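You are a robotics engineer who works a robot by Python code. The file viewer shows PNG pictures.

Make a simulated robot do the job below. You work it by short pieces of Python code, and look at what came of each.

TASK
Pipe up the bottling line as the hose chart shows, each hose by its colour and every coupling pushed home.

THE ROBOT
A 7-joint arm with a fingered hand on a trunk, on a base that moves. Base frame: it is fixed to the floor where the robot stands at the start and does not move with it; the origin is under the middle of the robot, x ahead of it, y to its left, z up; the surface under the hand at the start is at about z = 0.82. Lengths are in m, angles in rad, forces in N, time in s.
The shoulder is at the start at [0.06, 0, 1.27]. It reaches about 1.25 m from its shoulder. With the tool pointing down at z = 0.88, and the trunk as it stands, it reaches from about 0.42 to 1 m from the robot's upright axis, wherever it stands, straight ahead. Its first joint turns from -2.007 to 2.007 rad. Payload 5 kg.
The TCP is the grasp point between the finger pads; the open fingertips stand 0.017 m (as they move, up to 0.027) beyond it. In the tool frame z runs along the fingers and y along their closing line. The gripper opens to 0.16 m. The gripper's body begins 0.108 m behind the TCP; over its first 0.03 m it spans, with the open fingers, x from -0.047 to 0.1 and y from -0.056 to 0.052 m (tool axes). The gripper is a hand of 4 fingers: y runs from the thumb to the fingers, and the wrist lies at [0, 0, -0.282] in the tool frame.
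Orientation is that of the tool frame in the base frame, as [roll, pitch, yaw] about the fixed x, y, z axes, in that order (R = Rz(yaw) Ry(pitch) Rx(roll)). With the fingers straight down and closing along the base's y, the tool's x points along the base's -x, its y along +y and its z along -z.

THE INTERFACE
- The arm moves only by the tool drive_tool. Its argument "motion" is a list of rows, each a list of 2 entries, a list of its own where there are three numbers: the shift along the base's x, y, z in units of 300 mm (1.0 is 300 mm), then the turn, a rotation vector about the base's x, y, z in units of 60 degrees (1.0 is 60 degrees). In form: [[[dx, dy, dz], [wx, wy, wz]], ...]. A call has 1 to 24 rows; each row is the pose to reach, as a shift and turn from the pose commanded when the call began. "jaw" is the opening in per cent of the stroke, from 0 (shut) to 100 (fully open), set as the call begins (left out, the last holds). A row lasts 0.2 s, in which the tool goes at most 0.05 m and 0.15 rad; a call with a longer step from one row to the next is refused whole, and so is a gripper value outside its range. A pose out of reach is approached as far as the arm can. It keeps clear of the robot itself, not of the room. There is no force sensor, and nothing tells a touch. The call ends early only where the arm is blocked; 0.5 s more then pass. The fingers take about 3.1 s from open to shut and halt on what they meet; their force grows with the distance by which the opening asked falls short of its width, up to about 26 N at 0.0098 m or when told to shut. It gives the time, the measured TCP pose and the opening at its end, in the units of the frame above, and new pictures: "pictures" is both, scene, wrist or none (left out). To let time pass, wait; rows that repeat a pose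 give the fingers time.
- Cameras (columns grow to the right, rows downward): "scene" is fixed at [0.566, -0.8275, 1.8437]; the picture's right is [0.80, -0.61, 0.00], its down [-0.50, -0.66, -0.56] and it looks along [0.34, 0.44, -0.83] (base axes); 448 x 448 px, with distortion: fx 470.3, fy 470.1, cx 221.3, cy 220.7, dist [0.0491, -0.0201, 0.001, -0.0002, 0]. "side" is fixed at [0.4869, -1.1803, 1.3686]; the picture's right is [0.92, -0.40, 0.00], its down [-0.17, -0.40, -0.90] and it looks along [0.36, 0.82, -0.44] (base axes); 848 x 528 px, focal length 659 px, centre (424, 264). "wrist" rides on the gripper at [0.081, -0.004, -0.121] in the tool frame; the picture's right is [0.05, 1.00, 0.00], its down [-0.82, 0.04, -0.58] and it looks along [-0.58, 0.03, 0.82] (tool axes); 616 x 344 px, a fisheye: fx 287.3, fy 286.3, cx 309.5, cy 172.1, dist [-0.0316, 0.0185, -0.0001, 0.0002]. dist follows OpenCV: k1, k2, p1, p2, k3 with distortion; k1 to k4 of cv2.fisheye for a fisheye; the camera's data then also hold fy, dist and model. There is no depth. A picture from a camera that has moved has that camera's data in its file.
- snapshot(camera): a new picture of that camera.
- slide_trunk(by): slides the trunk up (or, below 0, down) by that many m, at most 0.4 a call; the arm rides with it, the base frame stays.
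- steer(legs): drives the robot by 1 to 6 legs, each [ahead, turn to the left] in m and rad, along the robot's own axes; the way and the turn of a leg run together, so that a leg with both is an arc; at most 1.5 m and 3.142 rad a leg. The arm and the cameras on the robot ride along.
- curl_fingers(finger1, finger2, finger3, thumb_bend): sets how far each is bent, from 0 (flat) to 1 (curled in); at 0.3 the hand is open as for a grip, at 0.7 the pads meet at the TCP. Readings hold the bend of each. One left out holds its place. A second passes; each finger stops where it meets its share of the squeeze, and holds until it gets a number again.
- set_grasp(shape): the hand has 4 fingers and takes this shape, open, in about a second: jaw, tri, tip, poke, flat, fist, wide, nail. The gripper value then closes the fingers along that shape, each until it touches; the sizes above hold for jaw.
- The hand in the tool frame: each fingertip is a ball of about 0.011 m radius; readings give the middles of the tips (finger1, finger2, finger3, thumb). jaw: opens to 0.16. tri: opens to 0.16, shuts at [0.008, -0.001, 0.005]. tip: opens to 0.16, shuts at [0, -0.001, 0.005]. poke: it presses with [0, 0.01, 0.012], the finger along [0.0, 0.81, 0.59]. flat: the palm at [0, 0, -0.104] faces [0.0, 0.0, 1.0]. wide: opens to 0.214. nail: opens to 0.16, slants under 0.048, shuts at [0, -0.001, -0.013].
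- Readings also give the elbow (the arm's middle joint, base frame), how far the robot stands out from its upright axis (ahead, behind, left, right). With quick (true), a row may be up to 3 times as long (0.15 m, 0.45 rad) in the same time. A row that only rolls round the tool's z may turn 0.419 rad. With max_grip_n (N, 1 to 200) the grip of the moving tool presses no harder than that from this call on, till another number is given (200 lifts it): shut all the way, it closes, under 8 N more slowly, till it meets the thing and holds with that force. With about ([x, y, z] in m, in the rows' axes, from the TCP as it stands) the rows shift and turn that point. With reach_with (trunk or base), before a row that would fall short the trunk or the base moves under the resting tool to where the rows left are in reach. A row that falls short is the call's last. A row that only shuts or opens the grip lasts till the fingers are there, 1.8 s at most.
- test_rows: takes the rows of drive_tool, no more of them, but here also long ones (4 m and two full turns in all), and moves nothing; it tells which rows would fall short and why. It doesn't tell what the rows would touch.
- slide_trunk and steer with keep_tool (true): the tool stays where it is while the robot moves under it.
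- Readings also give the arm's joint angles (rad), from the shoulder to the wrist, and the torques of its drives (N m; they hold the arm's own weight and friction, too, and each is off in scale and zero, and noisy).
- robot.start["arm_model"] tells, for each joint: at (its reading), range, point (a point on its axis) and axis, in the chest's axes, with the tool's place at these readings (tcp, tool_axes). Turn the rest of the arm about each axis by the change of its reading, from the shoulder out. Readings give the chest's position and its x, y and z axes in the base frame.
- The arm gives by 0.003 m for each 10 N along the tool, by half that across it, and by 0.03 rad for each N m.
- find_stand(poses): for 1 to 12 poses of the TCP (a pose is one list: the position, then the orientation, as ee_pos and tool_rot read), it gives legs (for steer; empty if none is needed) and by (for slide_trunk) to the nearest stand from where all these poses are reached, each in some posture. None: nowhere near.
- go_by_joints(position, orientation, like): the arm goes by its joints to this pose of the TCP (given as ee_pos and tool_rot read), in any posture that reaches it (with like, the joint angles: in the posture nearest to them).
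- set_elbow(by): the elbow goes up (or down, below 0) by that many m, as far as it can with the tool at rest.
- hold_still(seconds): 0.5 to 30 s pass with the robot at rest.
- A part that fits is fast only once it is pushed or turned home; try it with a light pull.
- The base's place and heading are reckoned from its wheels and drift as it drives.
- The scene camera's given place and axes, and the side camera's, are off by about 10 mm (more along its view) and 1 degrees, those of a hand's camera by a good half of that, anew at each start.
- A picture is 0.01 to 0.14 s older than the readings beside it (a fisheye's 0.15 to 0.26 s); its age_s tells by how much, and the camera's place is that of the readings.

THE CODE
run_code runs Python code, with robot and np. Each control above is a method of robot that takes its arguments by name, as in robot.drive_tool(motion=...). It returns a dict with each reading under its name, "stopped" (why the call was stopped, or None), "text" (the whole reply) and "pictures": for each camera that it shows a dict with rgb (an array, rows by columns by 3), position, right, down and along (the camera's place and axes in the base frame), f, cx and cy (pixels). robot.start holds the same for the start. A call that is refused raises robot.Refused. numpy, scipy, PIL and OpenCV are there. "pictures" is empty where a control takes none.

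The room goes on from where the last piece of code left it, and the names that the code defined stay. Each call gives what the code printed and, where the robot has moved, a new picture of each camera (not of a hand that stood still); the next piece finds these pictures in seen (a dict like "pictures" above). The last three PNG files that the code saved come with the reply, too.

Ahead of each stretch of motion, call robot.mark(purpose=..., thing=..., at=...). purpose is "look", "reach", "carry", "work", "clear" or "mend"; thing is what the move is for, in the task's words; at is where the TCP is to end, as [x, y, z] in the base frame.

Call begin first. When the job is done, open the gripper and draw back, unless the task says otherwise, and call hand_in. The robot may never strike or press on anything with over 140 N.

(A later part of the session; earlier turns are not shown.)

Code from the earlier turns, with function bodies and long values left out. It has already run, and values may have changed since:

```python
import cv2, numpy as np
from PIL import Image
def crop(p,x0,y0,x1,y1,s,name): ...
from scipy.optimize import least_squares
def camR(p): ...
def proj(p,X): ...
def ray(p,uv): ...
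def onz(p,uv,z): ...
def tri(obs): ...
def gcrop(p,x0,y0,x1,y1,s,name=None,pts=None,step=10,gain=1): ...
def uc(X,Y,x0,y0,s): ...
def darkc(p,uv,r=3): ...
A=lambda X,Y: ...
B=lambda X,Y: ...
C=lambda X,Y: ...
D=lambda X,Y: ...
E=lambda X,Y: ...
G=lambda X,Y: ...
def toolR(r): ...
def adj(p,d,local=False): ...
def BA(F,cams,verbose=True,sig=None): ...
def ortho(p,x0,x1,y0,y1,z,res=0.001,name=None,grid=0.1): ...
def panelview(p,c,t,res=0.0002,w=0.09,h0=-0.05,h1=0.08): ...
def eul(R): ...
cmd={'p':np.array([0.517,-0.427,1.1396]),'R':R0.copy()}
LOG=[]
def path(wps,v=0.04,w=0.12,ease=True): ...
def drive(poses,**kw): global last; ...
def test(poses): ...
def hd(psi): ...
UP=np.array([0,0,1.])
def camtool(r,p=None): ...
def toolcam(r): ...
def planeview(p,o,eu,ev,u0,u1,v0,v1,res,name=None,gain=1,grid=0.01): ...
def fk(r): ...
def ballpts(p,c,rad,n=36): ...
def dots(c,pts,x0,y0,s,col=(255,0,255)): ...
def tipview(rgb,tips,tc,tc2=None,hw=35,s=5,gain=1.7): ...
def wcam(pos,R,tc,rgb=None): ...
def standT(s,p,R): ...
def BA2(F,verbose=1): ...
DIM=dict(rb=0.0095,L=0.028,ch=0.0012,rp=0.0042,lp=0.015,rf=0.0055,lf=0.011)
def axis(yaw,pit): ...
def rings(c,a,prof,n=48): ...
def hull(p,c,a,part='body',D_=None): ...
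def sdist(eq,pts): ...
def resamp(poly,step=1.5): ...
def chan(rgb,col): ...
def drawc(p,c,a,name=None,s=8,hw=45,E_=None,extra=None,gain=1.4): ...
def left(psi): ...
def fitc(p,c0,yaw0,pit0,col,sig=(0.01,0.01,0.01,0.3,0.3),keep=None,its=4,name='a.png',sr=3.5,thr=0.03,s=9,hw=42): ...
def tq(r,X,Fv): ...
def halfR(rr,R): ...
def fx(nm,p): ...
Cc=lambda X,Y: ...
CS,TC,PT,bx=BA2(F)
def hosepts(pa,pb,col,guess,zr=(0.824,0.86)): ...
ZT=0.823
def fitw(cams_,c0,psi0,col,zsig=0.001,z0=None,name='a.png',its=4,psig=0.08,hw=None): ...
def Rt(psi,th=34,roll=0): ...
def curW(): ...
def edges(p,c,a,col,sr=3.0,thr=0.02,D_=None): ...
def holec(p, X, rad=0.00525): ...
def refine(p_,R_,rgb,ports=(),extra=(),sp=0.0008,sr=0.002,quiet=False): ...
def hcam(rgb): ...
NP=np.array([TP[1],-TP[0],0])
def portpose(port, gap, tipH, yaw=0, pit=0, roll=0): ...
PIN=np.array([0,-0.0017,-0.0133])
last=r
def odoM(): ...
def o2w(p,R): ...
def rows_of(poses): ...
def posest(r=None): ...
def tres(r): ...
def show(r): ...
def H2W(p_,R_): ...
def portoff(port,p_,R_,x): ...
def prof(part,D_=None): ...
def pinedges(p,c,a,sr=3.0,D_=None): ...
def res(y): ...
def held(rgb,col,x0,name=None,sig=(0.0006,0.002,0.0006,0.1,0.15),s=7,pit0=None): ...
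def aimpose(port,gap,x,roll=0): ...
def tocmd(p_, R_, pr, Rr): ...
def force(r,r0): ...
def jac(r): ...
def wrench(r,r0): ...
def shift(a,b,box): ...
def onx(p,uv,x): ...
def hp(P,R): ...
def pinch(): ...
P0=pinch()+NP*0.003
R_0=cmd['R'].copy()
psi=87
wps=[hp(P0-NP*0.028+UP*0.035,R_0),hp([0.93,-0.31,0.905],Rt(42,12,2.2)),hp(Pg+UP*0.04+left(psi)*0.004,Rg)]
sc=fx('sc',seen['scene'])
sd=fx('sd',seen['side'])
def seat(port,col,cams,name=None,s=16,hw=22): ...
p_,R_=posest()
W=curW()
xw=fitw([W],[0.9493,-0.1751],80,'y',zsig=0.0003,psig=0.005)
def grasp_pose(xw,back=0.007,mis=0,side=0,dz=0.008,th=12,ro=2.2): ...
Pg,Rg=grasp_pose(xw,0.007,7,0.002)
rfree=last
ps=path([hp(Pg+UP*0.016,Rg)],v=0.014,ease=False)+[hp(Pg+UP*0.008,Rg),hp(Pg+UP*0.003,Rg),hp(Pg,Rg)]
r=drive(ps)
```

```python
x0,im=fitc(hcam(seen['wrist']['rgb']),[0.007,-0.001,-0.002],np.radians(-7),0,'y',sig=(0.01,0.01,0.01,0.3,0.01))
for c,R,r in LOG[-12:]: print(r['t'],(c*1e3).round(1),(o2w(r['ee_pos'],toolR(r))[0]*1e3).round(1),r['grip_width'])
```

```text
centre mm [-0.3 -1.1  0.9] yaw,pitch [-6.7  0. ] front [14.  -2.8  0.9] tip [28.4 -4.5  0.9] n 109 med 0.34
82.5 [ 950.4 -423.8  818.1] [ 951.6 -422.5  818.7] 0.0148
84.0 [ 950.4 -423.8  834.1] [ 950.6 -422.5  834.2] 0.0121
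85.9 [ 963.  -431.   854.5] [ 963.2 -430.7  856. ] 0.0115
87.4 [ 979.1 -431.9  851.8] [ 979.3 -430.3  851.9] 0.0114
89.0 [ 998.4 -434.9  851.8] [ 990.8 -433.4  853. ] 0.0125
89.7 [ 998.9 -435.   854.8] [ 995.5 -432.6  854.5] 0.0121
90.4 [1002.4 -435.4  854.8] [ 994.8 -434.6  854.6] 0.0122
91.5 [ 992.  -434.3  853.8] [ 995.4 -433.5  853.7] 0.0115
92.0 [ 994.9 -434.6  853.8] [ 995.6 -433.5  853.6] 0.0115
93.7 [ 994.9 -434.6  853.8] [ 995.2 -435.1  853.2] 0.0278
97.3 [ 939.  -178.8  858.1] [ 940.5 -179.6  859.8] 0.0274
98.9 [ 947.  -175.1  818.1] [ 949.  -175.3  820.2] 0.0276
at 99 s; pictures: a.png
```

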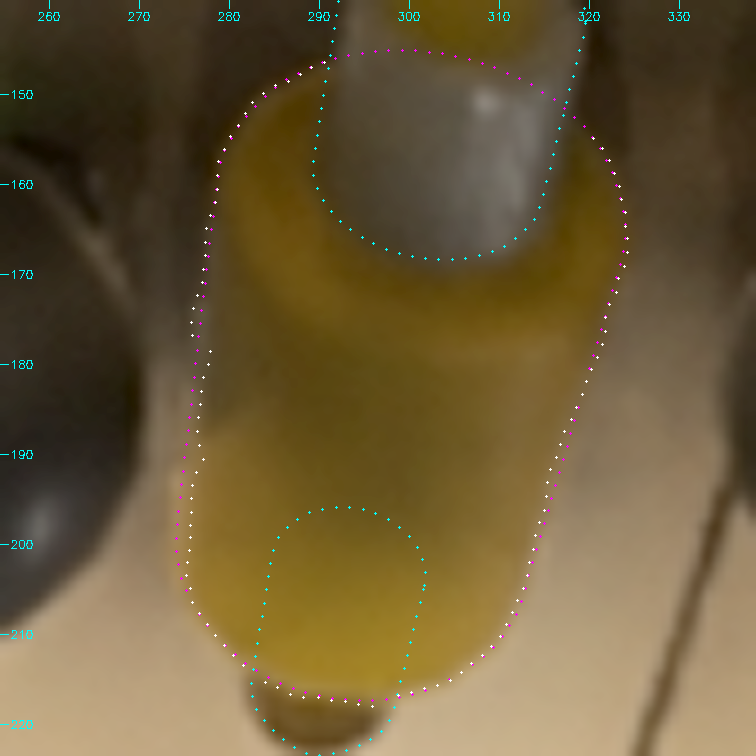

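```python
import time
def snap(k='wrist'):
    r=robot.snapshot(camera=k);return r
r1=snap();print(r1['text'][:600]);w1=r1['pictures']['wrist']
print({k:v for k,v in seen['wrist'].items() if k!='rgb'})
print(shift(seen['wrist'],w1,(120,0,450,130)))
x0,im=fitc(hcam(w1['rgb']),[0.004,-0.001,-0.0013],np.radians(-7),0,'y',sig=(0.01,0.01,0.0002,0.3,0.01))
p_,R_=posest();pr,Rr=refine(p_,R_,w1['rgb'],['fil_out'])
```

```text
taken
{'position': array([ 0.9529, -0.2837,  0.9211]), 'right': array([-0.9993, -0.027 ,  0.0258]), 'down': array([5.000e-04, 6.801e-01, 7.331e-01]), 'along': array([-0.0373,  0.7326, -0.6796]), 'f': 287.3, 'cx': 309.5, 'cy': 172.1, 'fy': 286.3, 'dist': array([-0.0316,  0.0185, -0.0001,  0.0002]), 'model': 'fisheye', 'age_s': 0.179}
[-0. -0.]
centre mm [-0.1 -1.1  0.7] yaw,pitch [-6.9  0.3] front [14.3 -2.8  0.8] tip [28.6 -4.6  0.8] n 109 med 0.36
fil_out seen off mm (left,up) -0.9 1.9 dia 9.7
pose corr [-0.9  0.3 -1.3  0.3  0.5 -0.1] res [ 0.2 -0.1]
at 99 s; pictures: a.png
```

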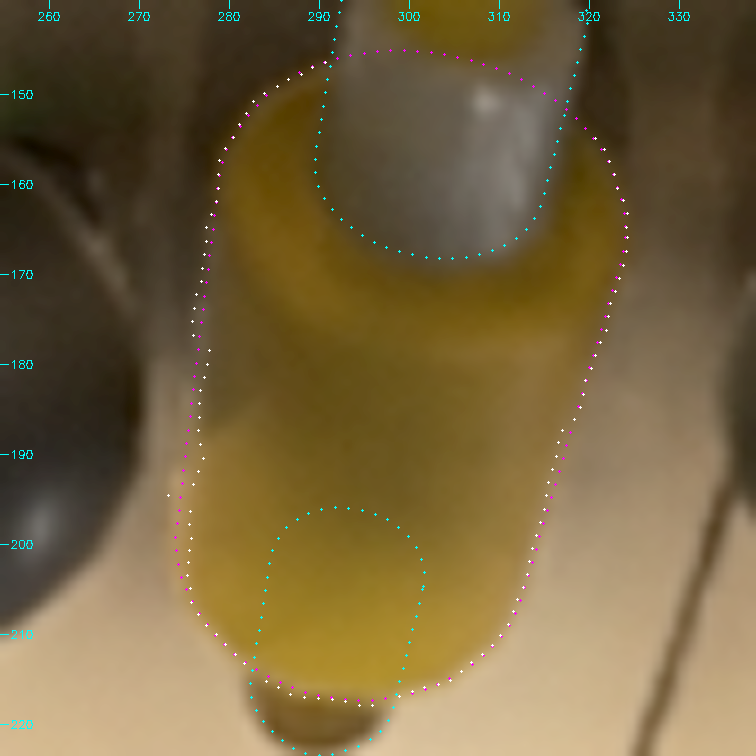

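```python
def wrgb(): return robot.snapshot(camera='wrist')['pictures']['wrist']['rgb']
Pg2=Pg-hd(82)*0.0055
r=drive([hp((Pg+Pg2)/2+UP*0.0015,Rg),hp(Pg2,Rg)]);force(r,rfree)
time.sleep(0.3);g=wrgb()
x0,im=fitc(hcam(g),[0.006,-0.001,-0.0013],np.radians(-7),0,'y',sig=(0.01,0.01,0.001,0.3,0.01))
```

```text
t 99.5 stop None ee [ 0.9477 -0.1784  0.8194] err mm [1.4 2.2 1.3] rot mrad [-0. -3.  4.] grip 0.0272 bend [0.03, 0.69, 0.01, 0.54]
  q [-0.384, 1.232, 0.766, 1.667, -0.932, 0.653, -2.402] tq [0.72, -30.29, 7.59, -7.37, -0.2, 1.07, 0.03] chestz 1.2744
force on hand N: in 2.6 left 3.0 up 5.6
centre mm [ 2.  -2.4  0.4] yaw,pitch [-7.9 -0. ] front [16.4 -4.4  0.4] tip [30.7 -6.4  0.4] n 107 med 0.22
at 100 s; pictures: scene, wrist, side, a.png
```

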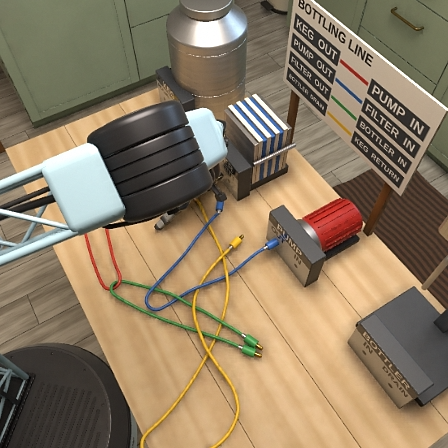

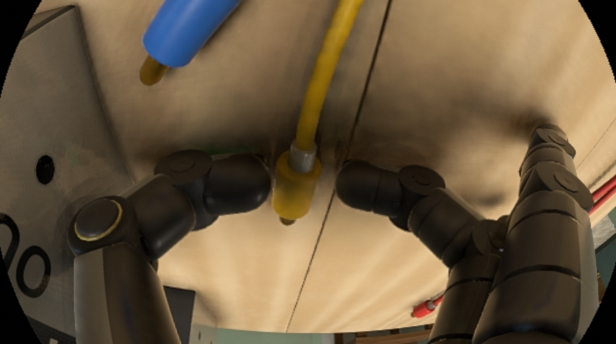

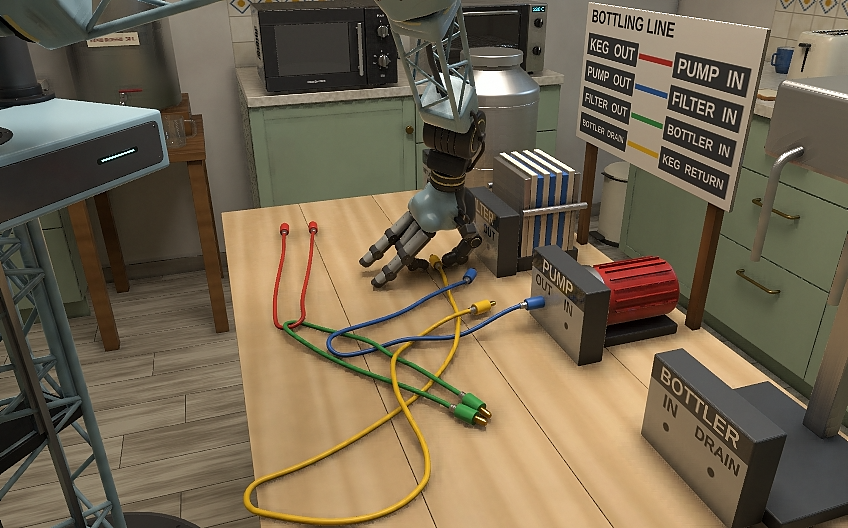

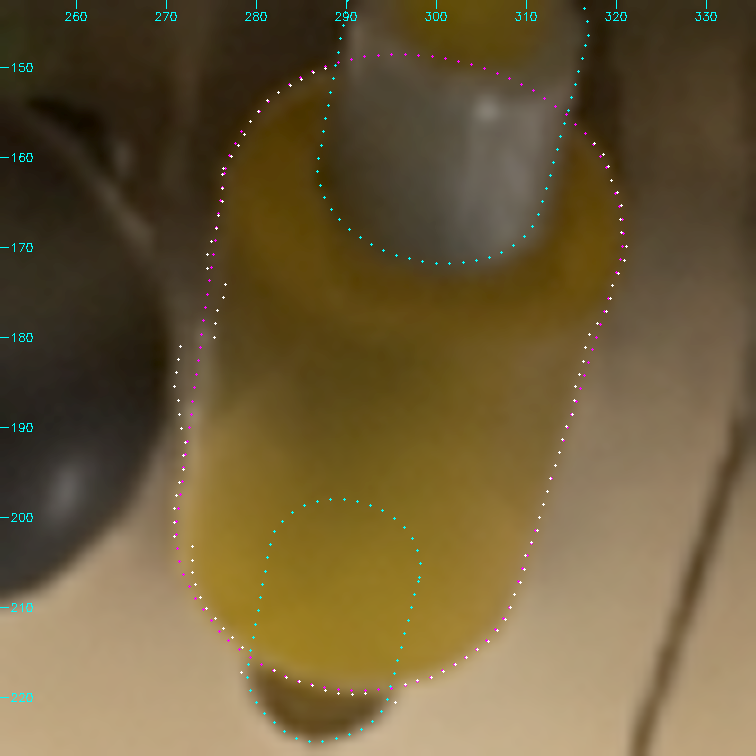

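```python
Rg=Rt(87.2,12,2.2);Pg3=Pg2-hd(82)*0.003-left(87)*0.001
r=drive([hp(Pg3+UP*0.003,Rg),hp(Pg3+UP*0.002,Rg),hp(Pg3,Rg)],pictures='none');force(r,rfree)
time.sleep(0.3);g=wrgb()
x0,im=fitc(hcam(g),[0.006,-0.001,-0.0013],np.radians(-7),0,'y',sig=(0.01,0.01,0.001,0.3,0.01))
```

```text
t 100.6 stop None ee [ 0.9483 -0.1843  0.8208] err mm [ 1.4 -0.7  2.7] rot mrad [ 1. -4. -0.] grip 0.0271 bend [0.03, 0.69, 0.01, 0.54]
  q [-0.379, 1.229, 0.761, 1.67, -0.927, 0.642, -2.381] tq [-0.33, -31.33, 9.21, -7.45, -0.23, 0.28, 0.02] chestz 1.2744
force on hand N: in 1.1 left 0.9 up 4.7
centre mm [12.1 -0.8 -1.7] yaw,pitch [-6.5  1.5] front [26.5 -2.5 -1.3] tip [40.8 -4.1 -1. ] n 93 med 0.22
at 101 s; pictures: scene, wrist, side, a.png
```

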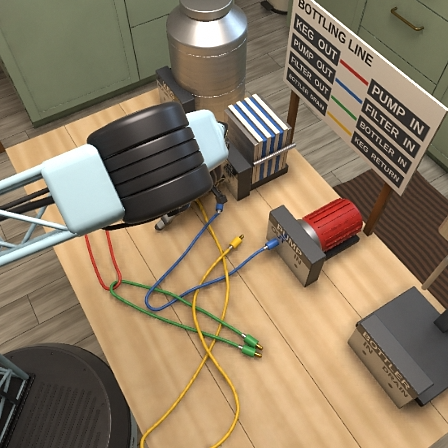

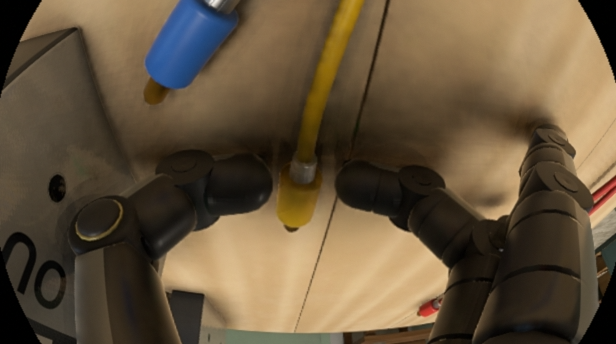

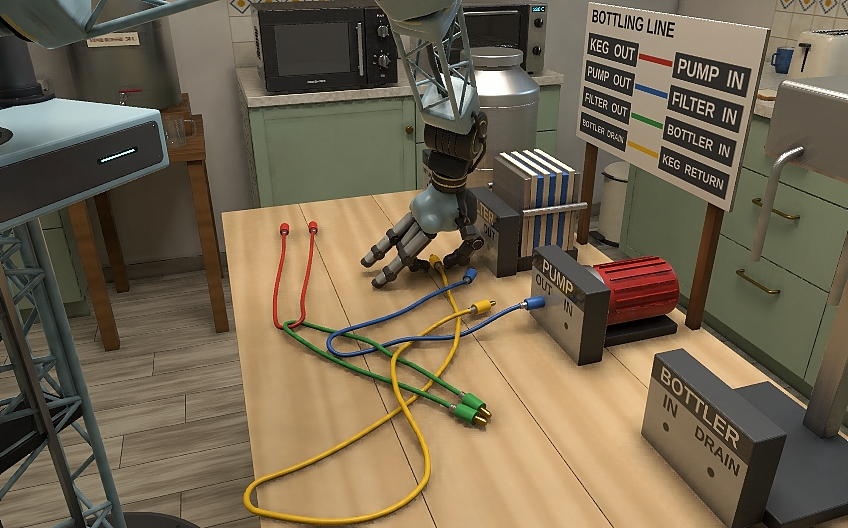

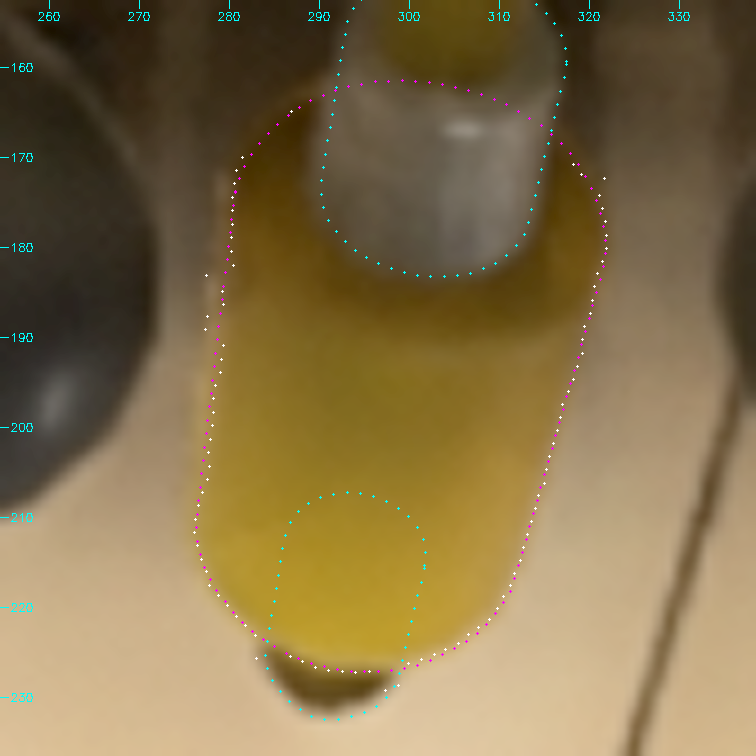

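```python
def lying(g,col,x0=0.007,yaw=0,name='a.png',z=None):
    # coupling on the table, seen from the hand: its height is known, so only x, y and yaw are fitted
    p_,R_=posest();o,M=H2W(p_,R_);z=(ZT+0.009-o[2]) if z is None else z;p=hcam(g);x=np.array([x0,0,np.radians(yaw)])
    for it in range(5):
        c=np.r_[x[:2],z];E_=edges(p,c,axis(x[2],0),col,sr=5 if it<2 else 2.2,thr=0.03)
        x=least_squares(lambda x:sdist(hull(p,np.r_[x[:2],z],axis(x[2],0))[1],E_)/0.7,x,loss='soft_l1',x_scale=[.001,.001,.02]).x
    print('centre in hand mm',(np.r_[x[:2],z]*1e3).round(1),'yaw',np.degrees(x[2]).round(1),len(E_))
    drawc(p,np.r_[x[:2],z],axis(x[2],0),name,s=7,hw=46,E_=E_)
    return np.r_[x[:2],z,x[2],0]
x0=lying(g,'y',0.01,-6)
Pg4=Pg3+hd(82)*0.004
r=drive([hp(Pg4+UP*0.001,Rg),hp(Pg4-UP*0.001,Rg)],pictures='none');force(r,rfree)
time.sleep(0.3);g=wrgb();x0=lying(g,'y',0.008,-6)
```

```text
centre in hand mm [12.4 -0.9 -1.7] yaw -6.3 91
t 101.5 stop None ee [ 0.9488 -0.1814  0.8199] err mm [ 1.3 -1.8  2.8] rot mrad [-1. -4. -2.] grip 0.0273 bend [0.03, 0.69, 0.01, 0.53]
  q [-0.387, 1.229, 0.759, 1.667, -0.927, 0.642, -2.374] tq [-2.0, -30.85, 12.74, -7.55, 0.07, -0.7, -0.06] chestz 1.2743
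force on hand N: in 0.1 left -3.4 up 4.4
centre in hand mm [ 6.7 -0.2 -0.8] yaw -5.9 101
at 101 s; pictures: scene, wrist, side, a.png
```

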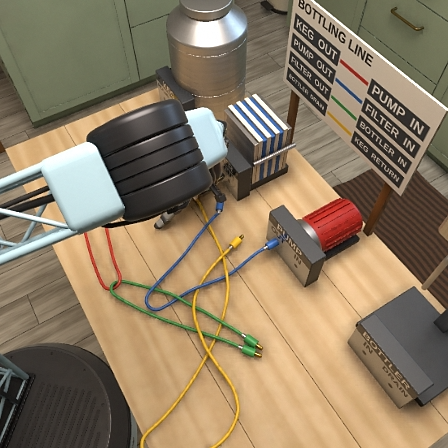

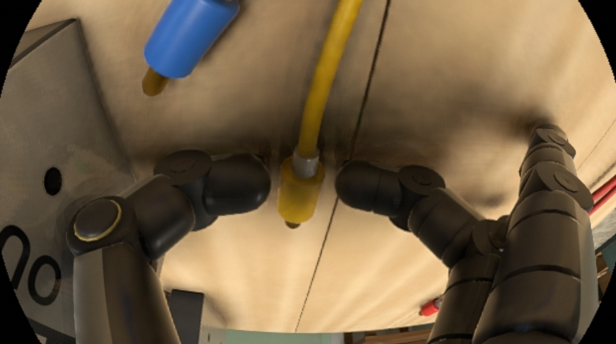

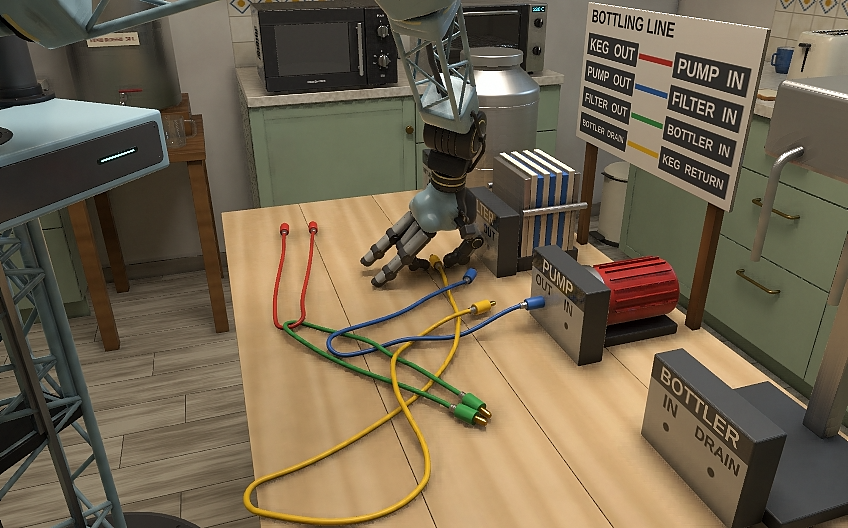

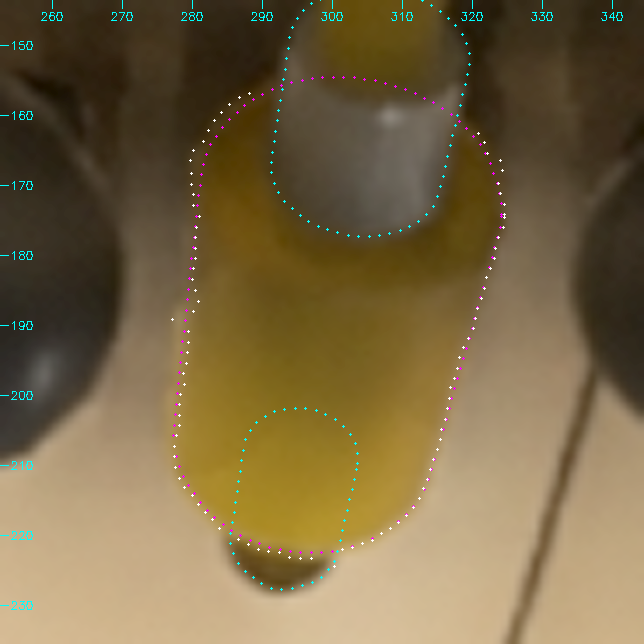

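```python
Pg=pinch()
r=drive([hp(Pg,Rg)],jaw=0,pictures='none')
time.sleep(0.3);g=wrgb();x1=lying(g,'y',0.007,-5,name='b.png')
robot.mark(purpose='carry',thing='yellow coupling to KEG RETURN',at=(PT['keg_ret']-NP*0.055).tolist())
r=drive([hp(Pg+UP*z-NP*b,Rg) for z,b in((0.003,0),(0.006,0),(0.01,0.001),(0.015,0.003),(0.02,0.006))],pictures='none')
time.sleep(0.3);g=wrgb();xh,tip,im=held(g,'y',x1,name='a.png')
```

```text
t 102.6 stop None ee [ 0.948  -0.1781  0.8174] err mm [0.5 1.5 0.3] rot mrad [-3.  9.  1.] grip 0.0148 bend [0.04, 0.74, 0.05, 0.55]
  q [-0.387, 1.234, 0.763, 1.66, -0.92, 0.654, -2.382] tq [-0.4, -31.65, 10.54, -9.11, -0.17, -1.2, -0.18] chestz 1.2743
centre in hand mm [ 3.7 -2.1  1.7] yaw -4.6 91
t 104.2 stop None ee [ 0.9421 -0.1772  0.8357] err mm [ 0.6  1.8 -1.4] rot mrad [3. 2. 0.] grip 0.0123 bend [0.22, 0.73, 0.17, 0.56]
  q [-0.377, 1.201, 0.773, 1.695, -0.916, 0.649, -2.37] tq [-0.68, -33.14, 12.42, -9.24, 0.05, -0.04, -0.02] chestz 1.2743
held centre [ 2.8 -1.1  1.8] yaw,pitch [-4.8 -3. ] tip [31.6 -3.5  0.3] n 41 14
at 104 s; pictures: scene, wrist, side, b.png, a.png
```

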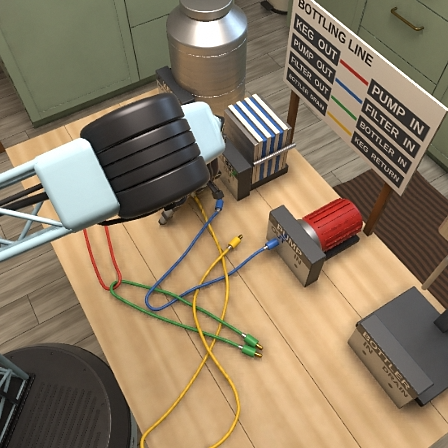

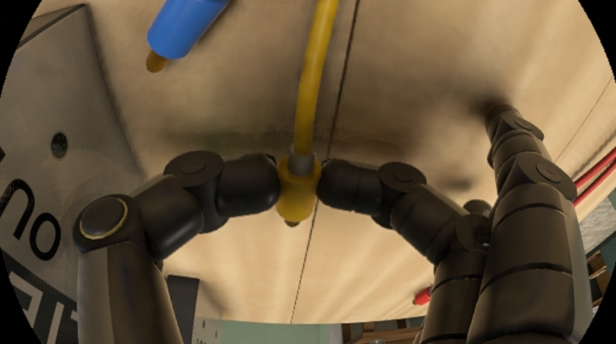

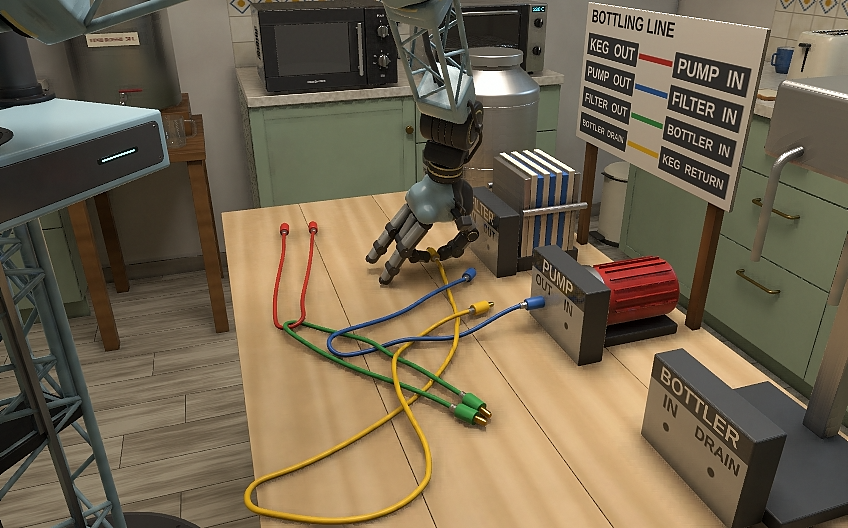

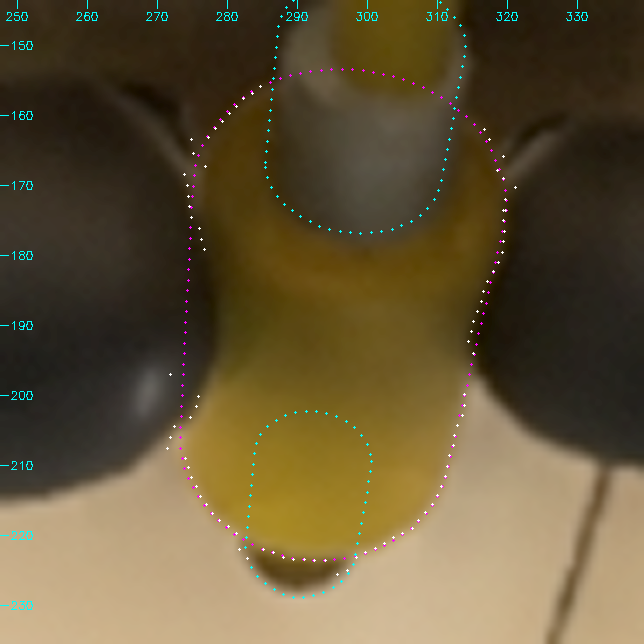

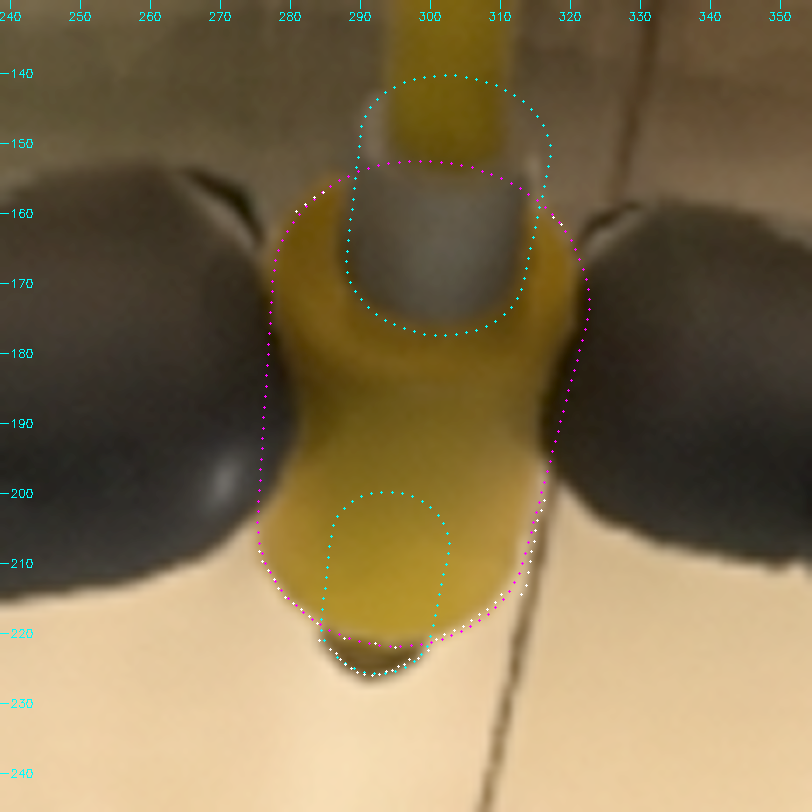

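```python
pa,Ra=aimpose('keg_ret',0.018,xh);Pa=pa+Ra@PIN;print(Pa)
wps=[hp([0.936,-0.10,0.860],Rt(80,12,2.2)),hp([0.952,0.02,0.866],Rt(56,12,2.2)),hp([0.98,0.11,0.866],Rt(20,13,2.2)),(pa,Ra)]
ps=path(wps,v=0.018,w=0.1);print(len(ps));test(ps)
r=drive(ps[:11],pictures='none');rest=ps[11:]
```

```text
[1.0225028  0.13689923 0.86442924]
23
every row is in reach
fingertips at the last pose, as now bent (base frame): [[1.001, 0.234, 0.845], [1.024, 0.149, 0.864], [1.058, 0.24, 0.864], [1.022, 0.113, 0.865]]
t 107.1 stop None ee [0.9467 0.004  0.8511] err mm [-0.9 -0.3 -1.7] rot mrad [-1.  3. -1.] grip 0.0104 bend [0.28, 0.73, 0.28, 0.57]
  q [-0.766, 1.11, 0.609, 1.646, -0.827, 0.494, -1.672] tq [-0.71, -35.23, 11.27, -11.75, 0.04, -0.97, -0.1] chestz 1.2743
at 107 s; pictures: scene, wrist, side
```

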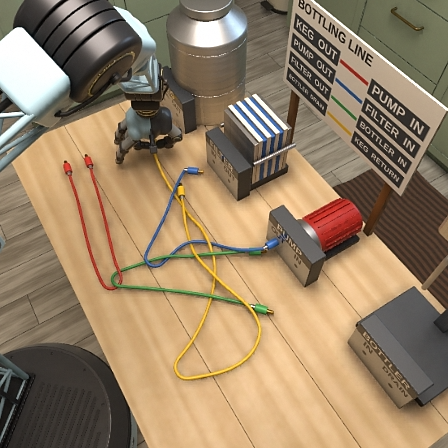

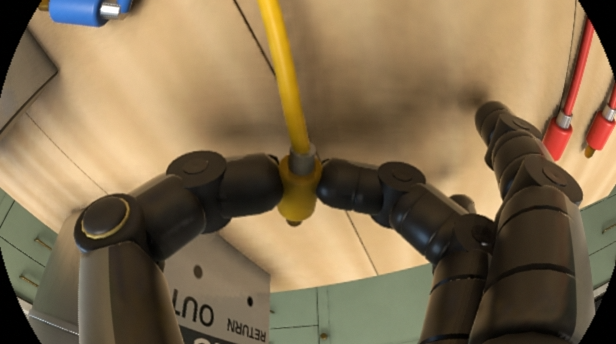

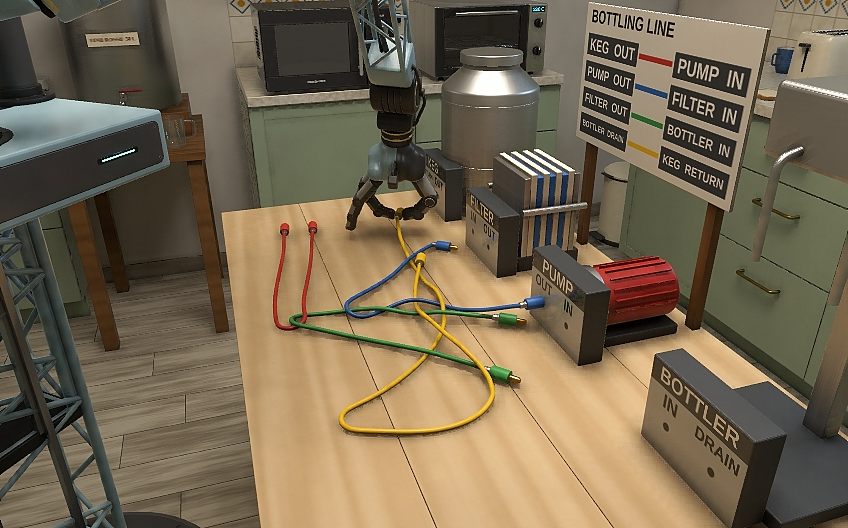

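```python
def fixed():
    global sc,sd
    sc=fx('sc',robot.snapshot(camera='scene')['pictures']['scene']);sd=fx('sd',robot.snapshot(camera='side')['pictures']['side'])
def layout(x0=0.55,x1=1.12,y0=-0.9,y1=0.22,res=0.001):
    fixed();a=ortho(sc,x0,x1,y0,y1,ZT+0.005,res);b=ortho(sd,x0,x1,y0,y1,ZT+0.005,res);Image.fromarray(np.vstack([a,b])).save('b.png')
layout();gcrop(sd,270,220,560,445,5,'c.png',step=20);
```

```text
at 107 s; pictures: b.png, c.png
```

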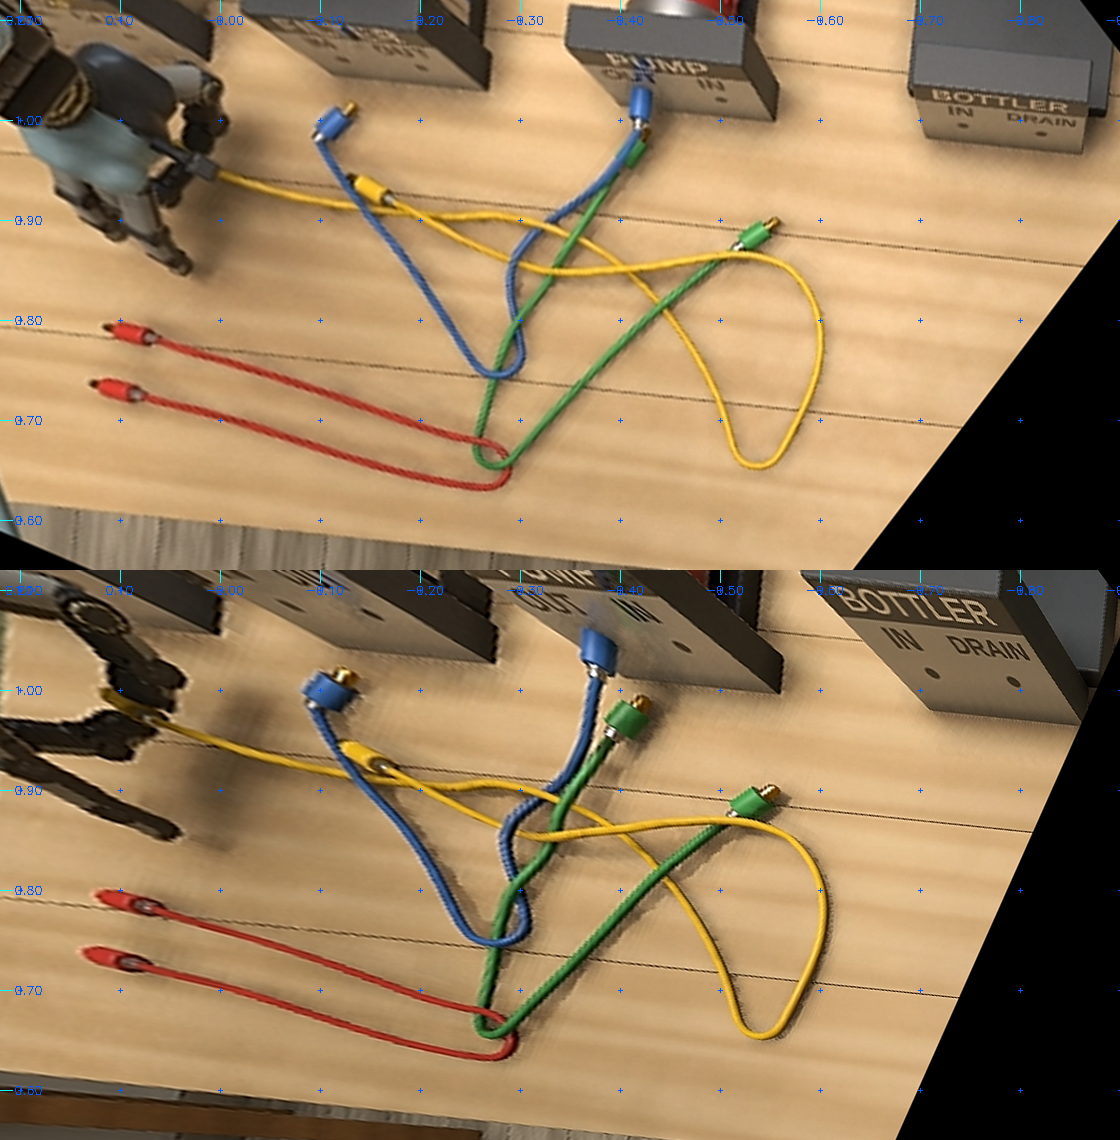

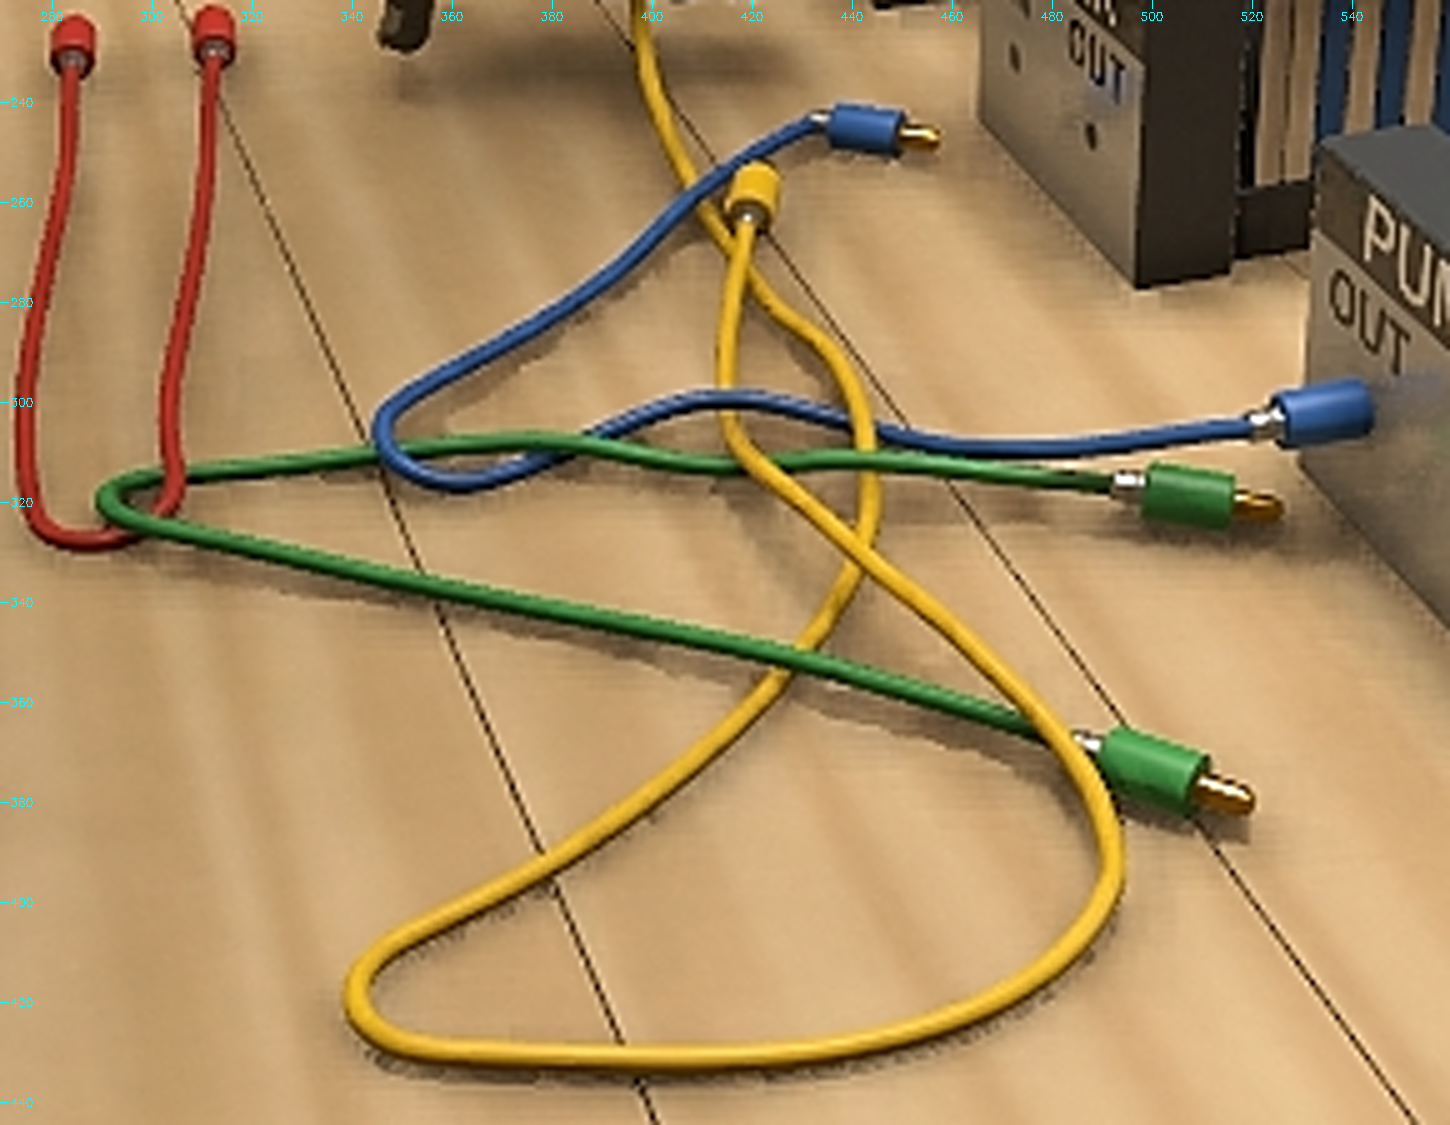

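```python
r=drive(rest,pictures='none')
time.sleep(0.4);g=wrgb();xh,tip,im=held(g,'y',xh,name='a.png')
p_,R_=posest();pr,Rr=refine(p_,R_,g,['keg_ret','keg_out']);portoff('keg_ret',pr,Rr,xh)
W=wcam(pr,Rr,TC,g);gcrop(W,140,130,470,344,4,'c.png',pts=proj(W,[PT['keg_ret'],PT['keg_out']]),gain=1.6,step=20);
```

```text
t 110.1 stop None ee [1.0277 0.14   0.8503] err mm [ 1.7  1.1 -1.3] rot mrad [-1.  1.  5.] grip 0.0099 bend [0.27, 0.73, 0.27, 0.57]
  q [-1.29, 1.15, 0.182, 1.288, -0.548, 0.529, -0.592] tq [-2.5, -40.98, 4.04, -20.39, -0.16, -1.79, 0.05] chestz 1.2743
held centre [ 1.3 -1.2  2.2] yaw,pitch [-1.5 -6.3] tip [30.1 -1.9 -1. ] n 47 10
keg_ret seen off mm (left,up) -2.5 0.3 dia 9.8
keg_out seen off mm (left,up) -2.1 14.1 dia 12.1
pose corr [  2.6   4.4  -4.8  55.4  -3.9 -22.4] res [ -0.8  26.9   4.6 -28.9]
tip - port: in -15.9 left 6.1 up -7.7 mm; axis yaw 2.4 pitch -3.3
at 111 s; pictures: scene, wrist, side, a.png, c.png
```

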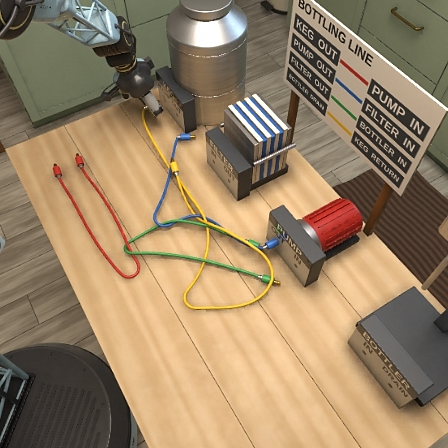

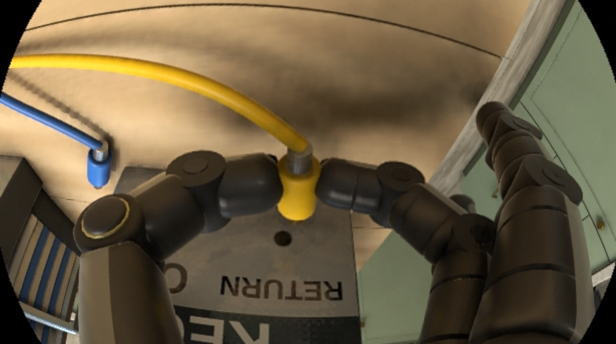

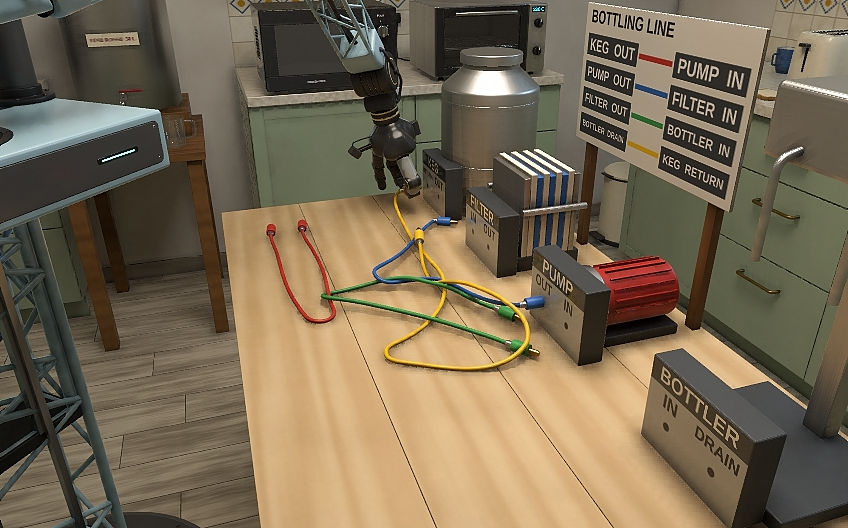

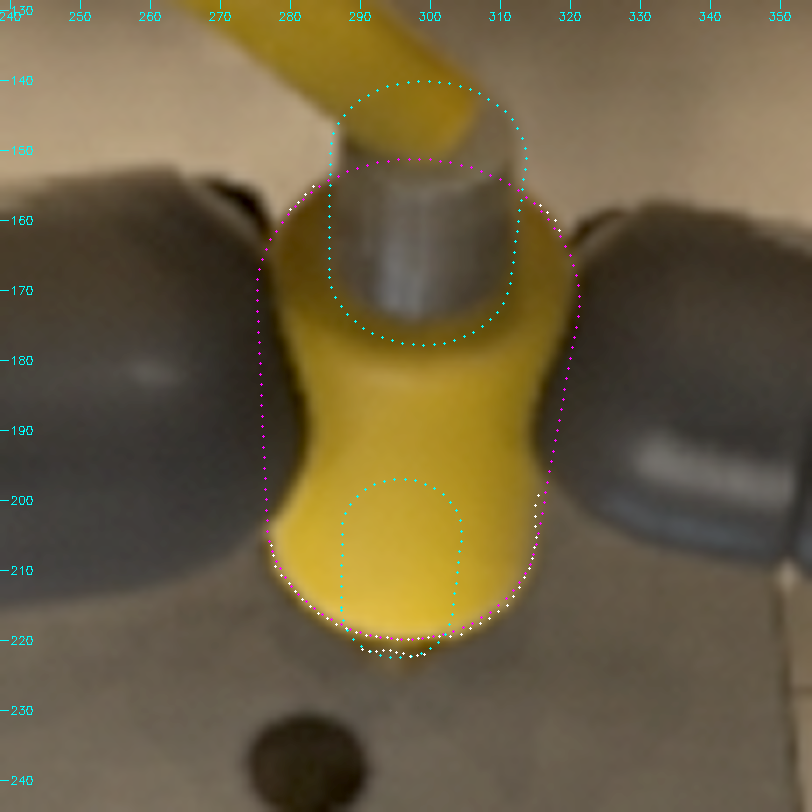

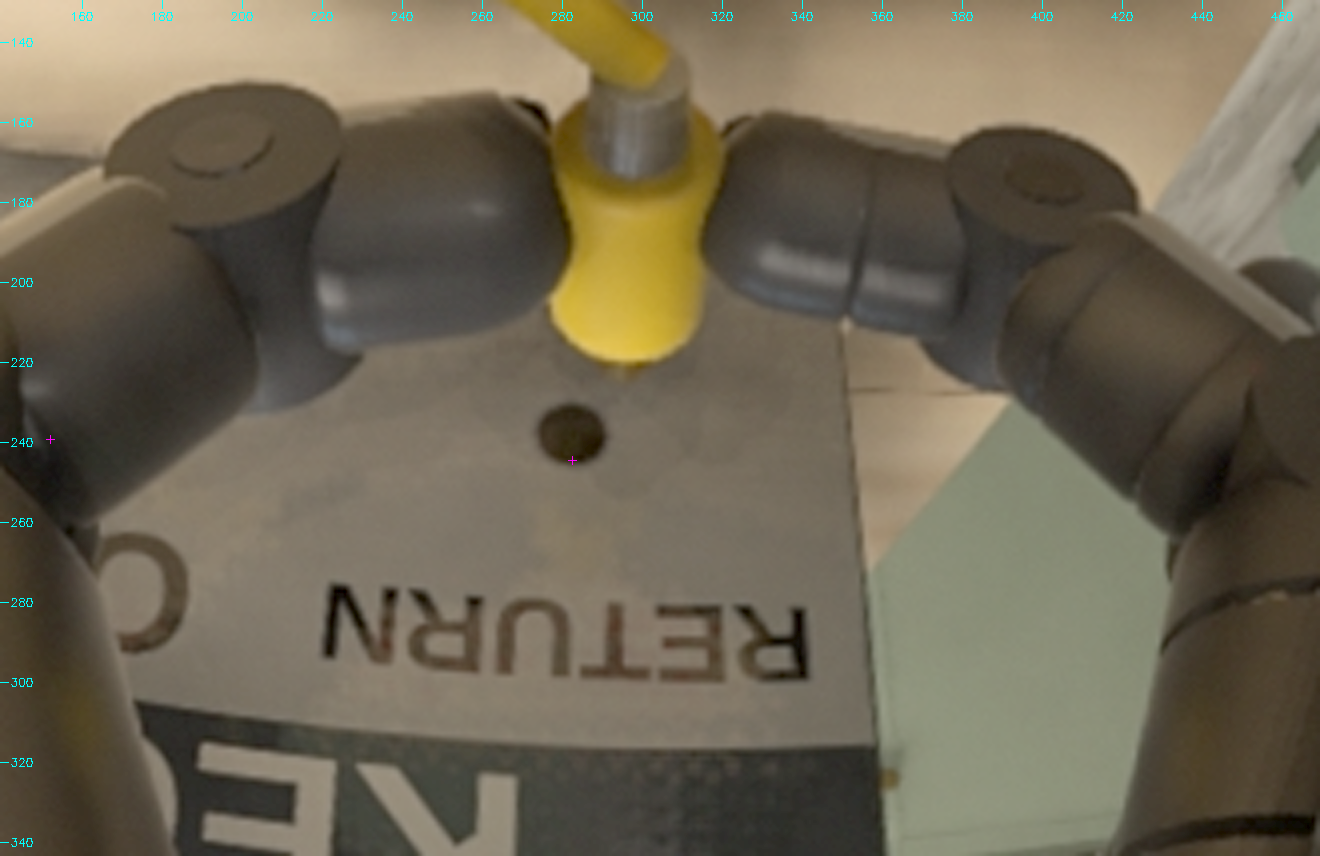

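```python
def topv(p,x,s,r):
    # picture point of the coupling's upper line at s along its axis, radius r
    a=axis(x[3],x[4]);n=p['position']-x[:3];n=n-a*(n@a);n/=np.linalg.norm(n);return proj(p,x[:3]+a*s+n*r)[0]
def prof_(g,x,name='a.png'):
    p=hcam(g);L=DIM['L'];a=axis(x[3],x[4])
    print('model v: ferrule rear %.1f junction %.1f rear edge %.1f front %.1f tip %.1f'%(topv(p,x,-L/2-DIM['lf'],DIM['rf'])[1],topv(p,x,-L/2,DIM['rf'])[1],topv(p,x,-L/2+DIM['ch'],DIM['rb'])[1],hull(p,x[:3],a)[0][:,1].max(),hull(p,x[:3],a,'pin')[0][:,1].max()))
    return drawc(p,x[:3],a,name,s=9,hw=50,gain=1.3)
ims=[]
for xx in ([0.0025,-0.0012,0.0006,-0.026,-0.017],[0.0013,-0.0012,0.0015,-0.026,-0.035]):
    ims.append(prof_(g,np.array(xx),None))
Image.fromarray(np.hstack(ims)).save('a.png')
prof_(g,x1,None)
pr,Rr=refine(p_,R_,g,['keg_ret'])
print(np.hstack([np.arange(145,228)[:,None],g[145:228,297]])[::1].tolist())
```

```text
model v: ferrule rear 154.8 junction 173.2 rear edge 184.1 front 220.0 tip 225.3
model v: ferrule rear 155.3 junction 173.5 rear edge 184.7 front 220.0 tip 224.7
model v: ferrule rear 158.4 junction 176.7 rear edge 187.5 front 223.6 tip 228.9
keg_ret seen off mm (left,up) -2.5 0.3 dia 9.8
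pose corr [ 0.1  2.4 -0.2 -0.2  0.1  0.7] res [ 0.5 -0. ]
[[145, 110, 80, 11], [146, 108, 79, 12], [147, 106, 79, 13], [148, 103, 77, 14], [149, 100, 76, 16], [150, 95, 73, 21], [151, 86, 67, 26], [152, 77, 62, 31], [153, 70, 58, 33], [154, 71, 60, 40], [155, 75, 64, 46], [156, 78, 69, 53], [157, 74, 66, 54], [158, 70, 63, 52], [159, 69, 62, 51], [160, 70, 62, 51], [161, 71, 62, 52], [162, 70, 63, 54], [163, 69, 64, 56], [164, 72, 67, 59], [165, 73, 68, 60], [166, 73, 69, 61], [167, 76, 72, 65], [168, 76, 74, 68], [169, 75, 73, 70], [170, 76, 74, 71], [171, 76, 75, 71], [172, 76, 74, 69], [173, 71, 65, 56], [174, 68, 57, 39], [175, 65, 51, 20], [176, 69, 51, 10], [177, 75, 54, 7], [178, 86, 61, 8], [179, 99, 71, 9], [180, 115, 84, 14], [181, 132, 99, 22], [182, 146, 110, 29], [183, 157, 120, 35], [184, 160, 123, 33], [185, 159, 121, 27], [186, 157, 120, 24], [187, 156, 118, 22], [188, 157, 119, 23], [189, 156, 119, 23], [190, 156, 119, 23], [191, 158, 120, 23], [192, 158, 120, 22], [193, 159, 121, 23], [194, 160, 123, 24], [195, 161, 123, 23], [196, 163, 125, 23], [197, 165, 126, 23], [198, 167, 128, 25], [199, 168, 130, 24], [200, 170, 132, 25], [201, 172, 134, 25], [202, 172, 133, 22], [203, 175, 136, 25], [204, 177, 137, 26], [205, 179, 139, 27], [206, 180, 141, 28], [207, 183, 143, 29], [208, 185, 144, 29], [209, 188, 146, 30], [210, 190, 148, 31], [211, 191, 149, 30], [212, 195, 152, 30], [213, 197, 154, 30], [214, 200, 156, 30], [215, 205, 160, 32], [216, 205, 160, 31], [217, 207, 162, 34], [218, 207, 164, 41], [219, 192, 153, 49], [220, 132, 100, 25], [221, 84, 60, 11], [222, 68, 48, 15], [223, 66, 48, 21], [224, 64, 49, 27], [225, 64, 52, 34], [226, 65, 56, 42], [227, 65, 57, 45]]
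at 111 s; pictures: a.png
```

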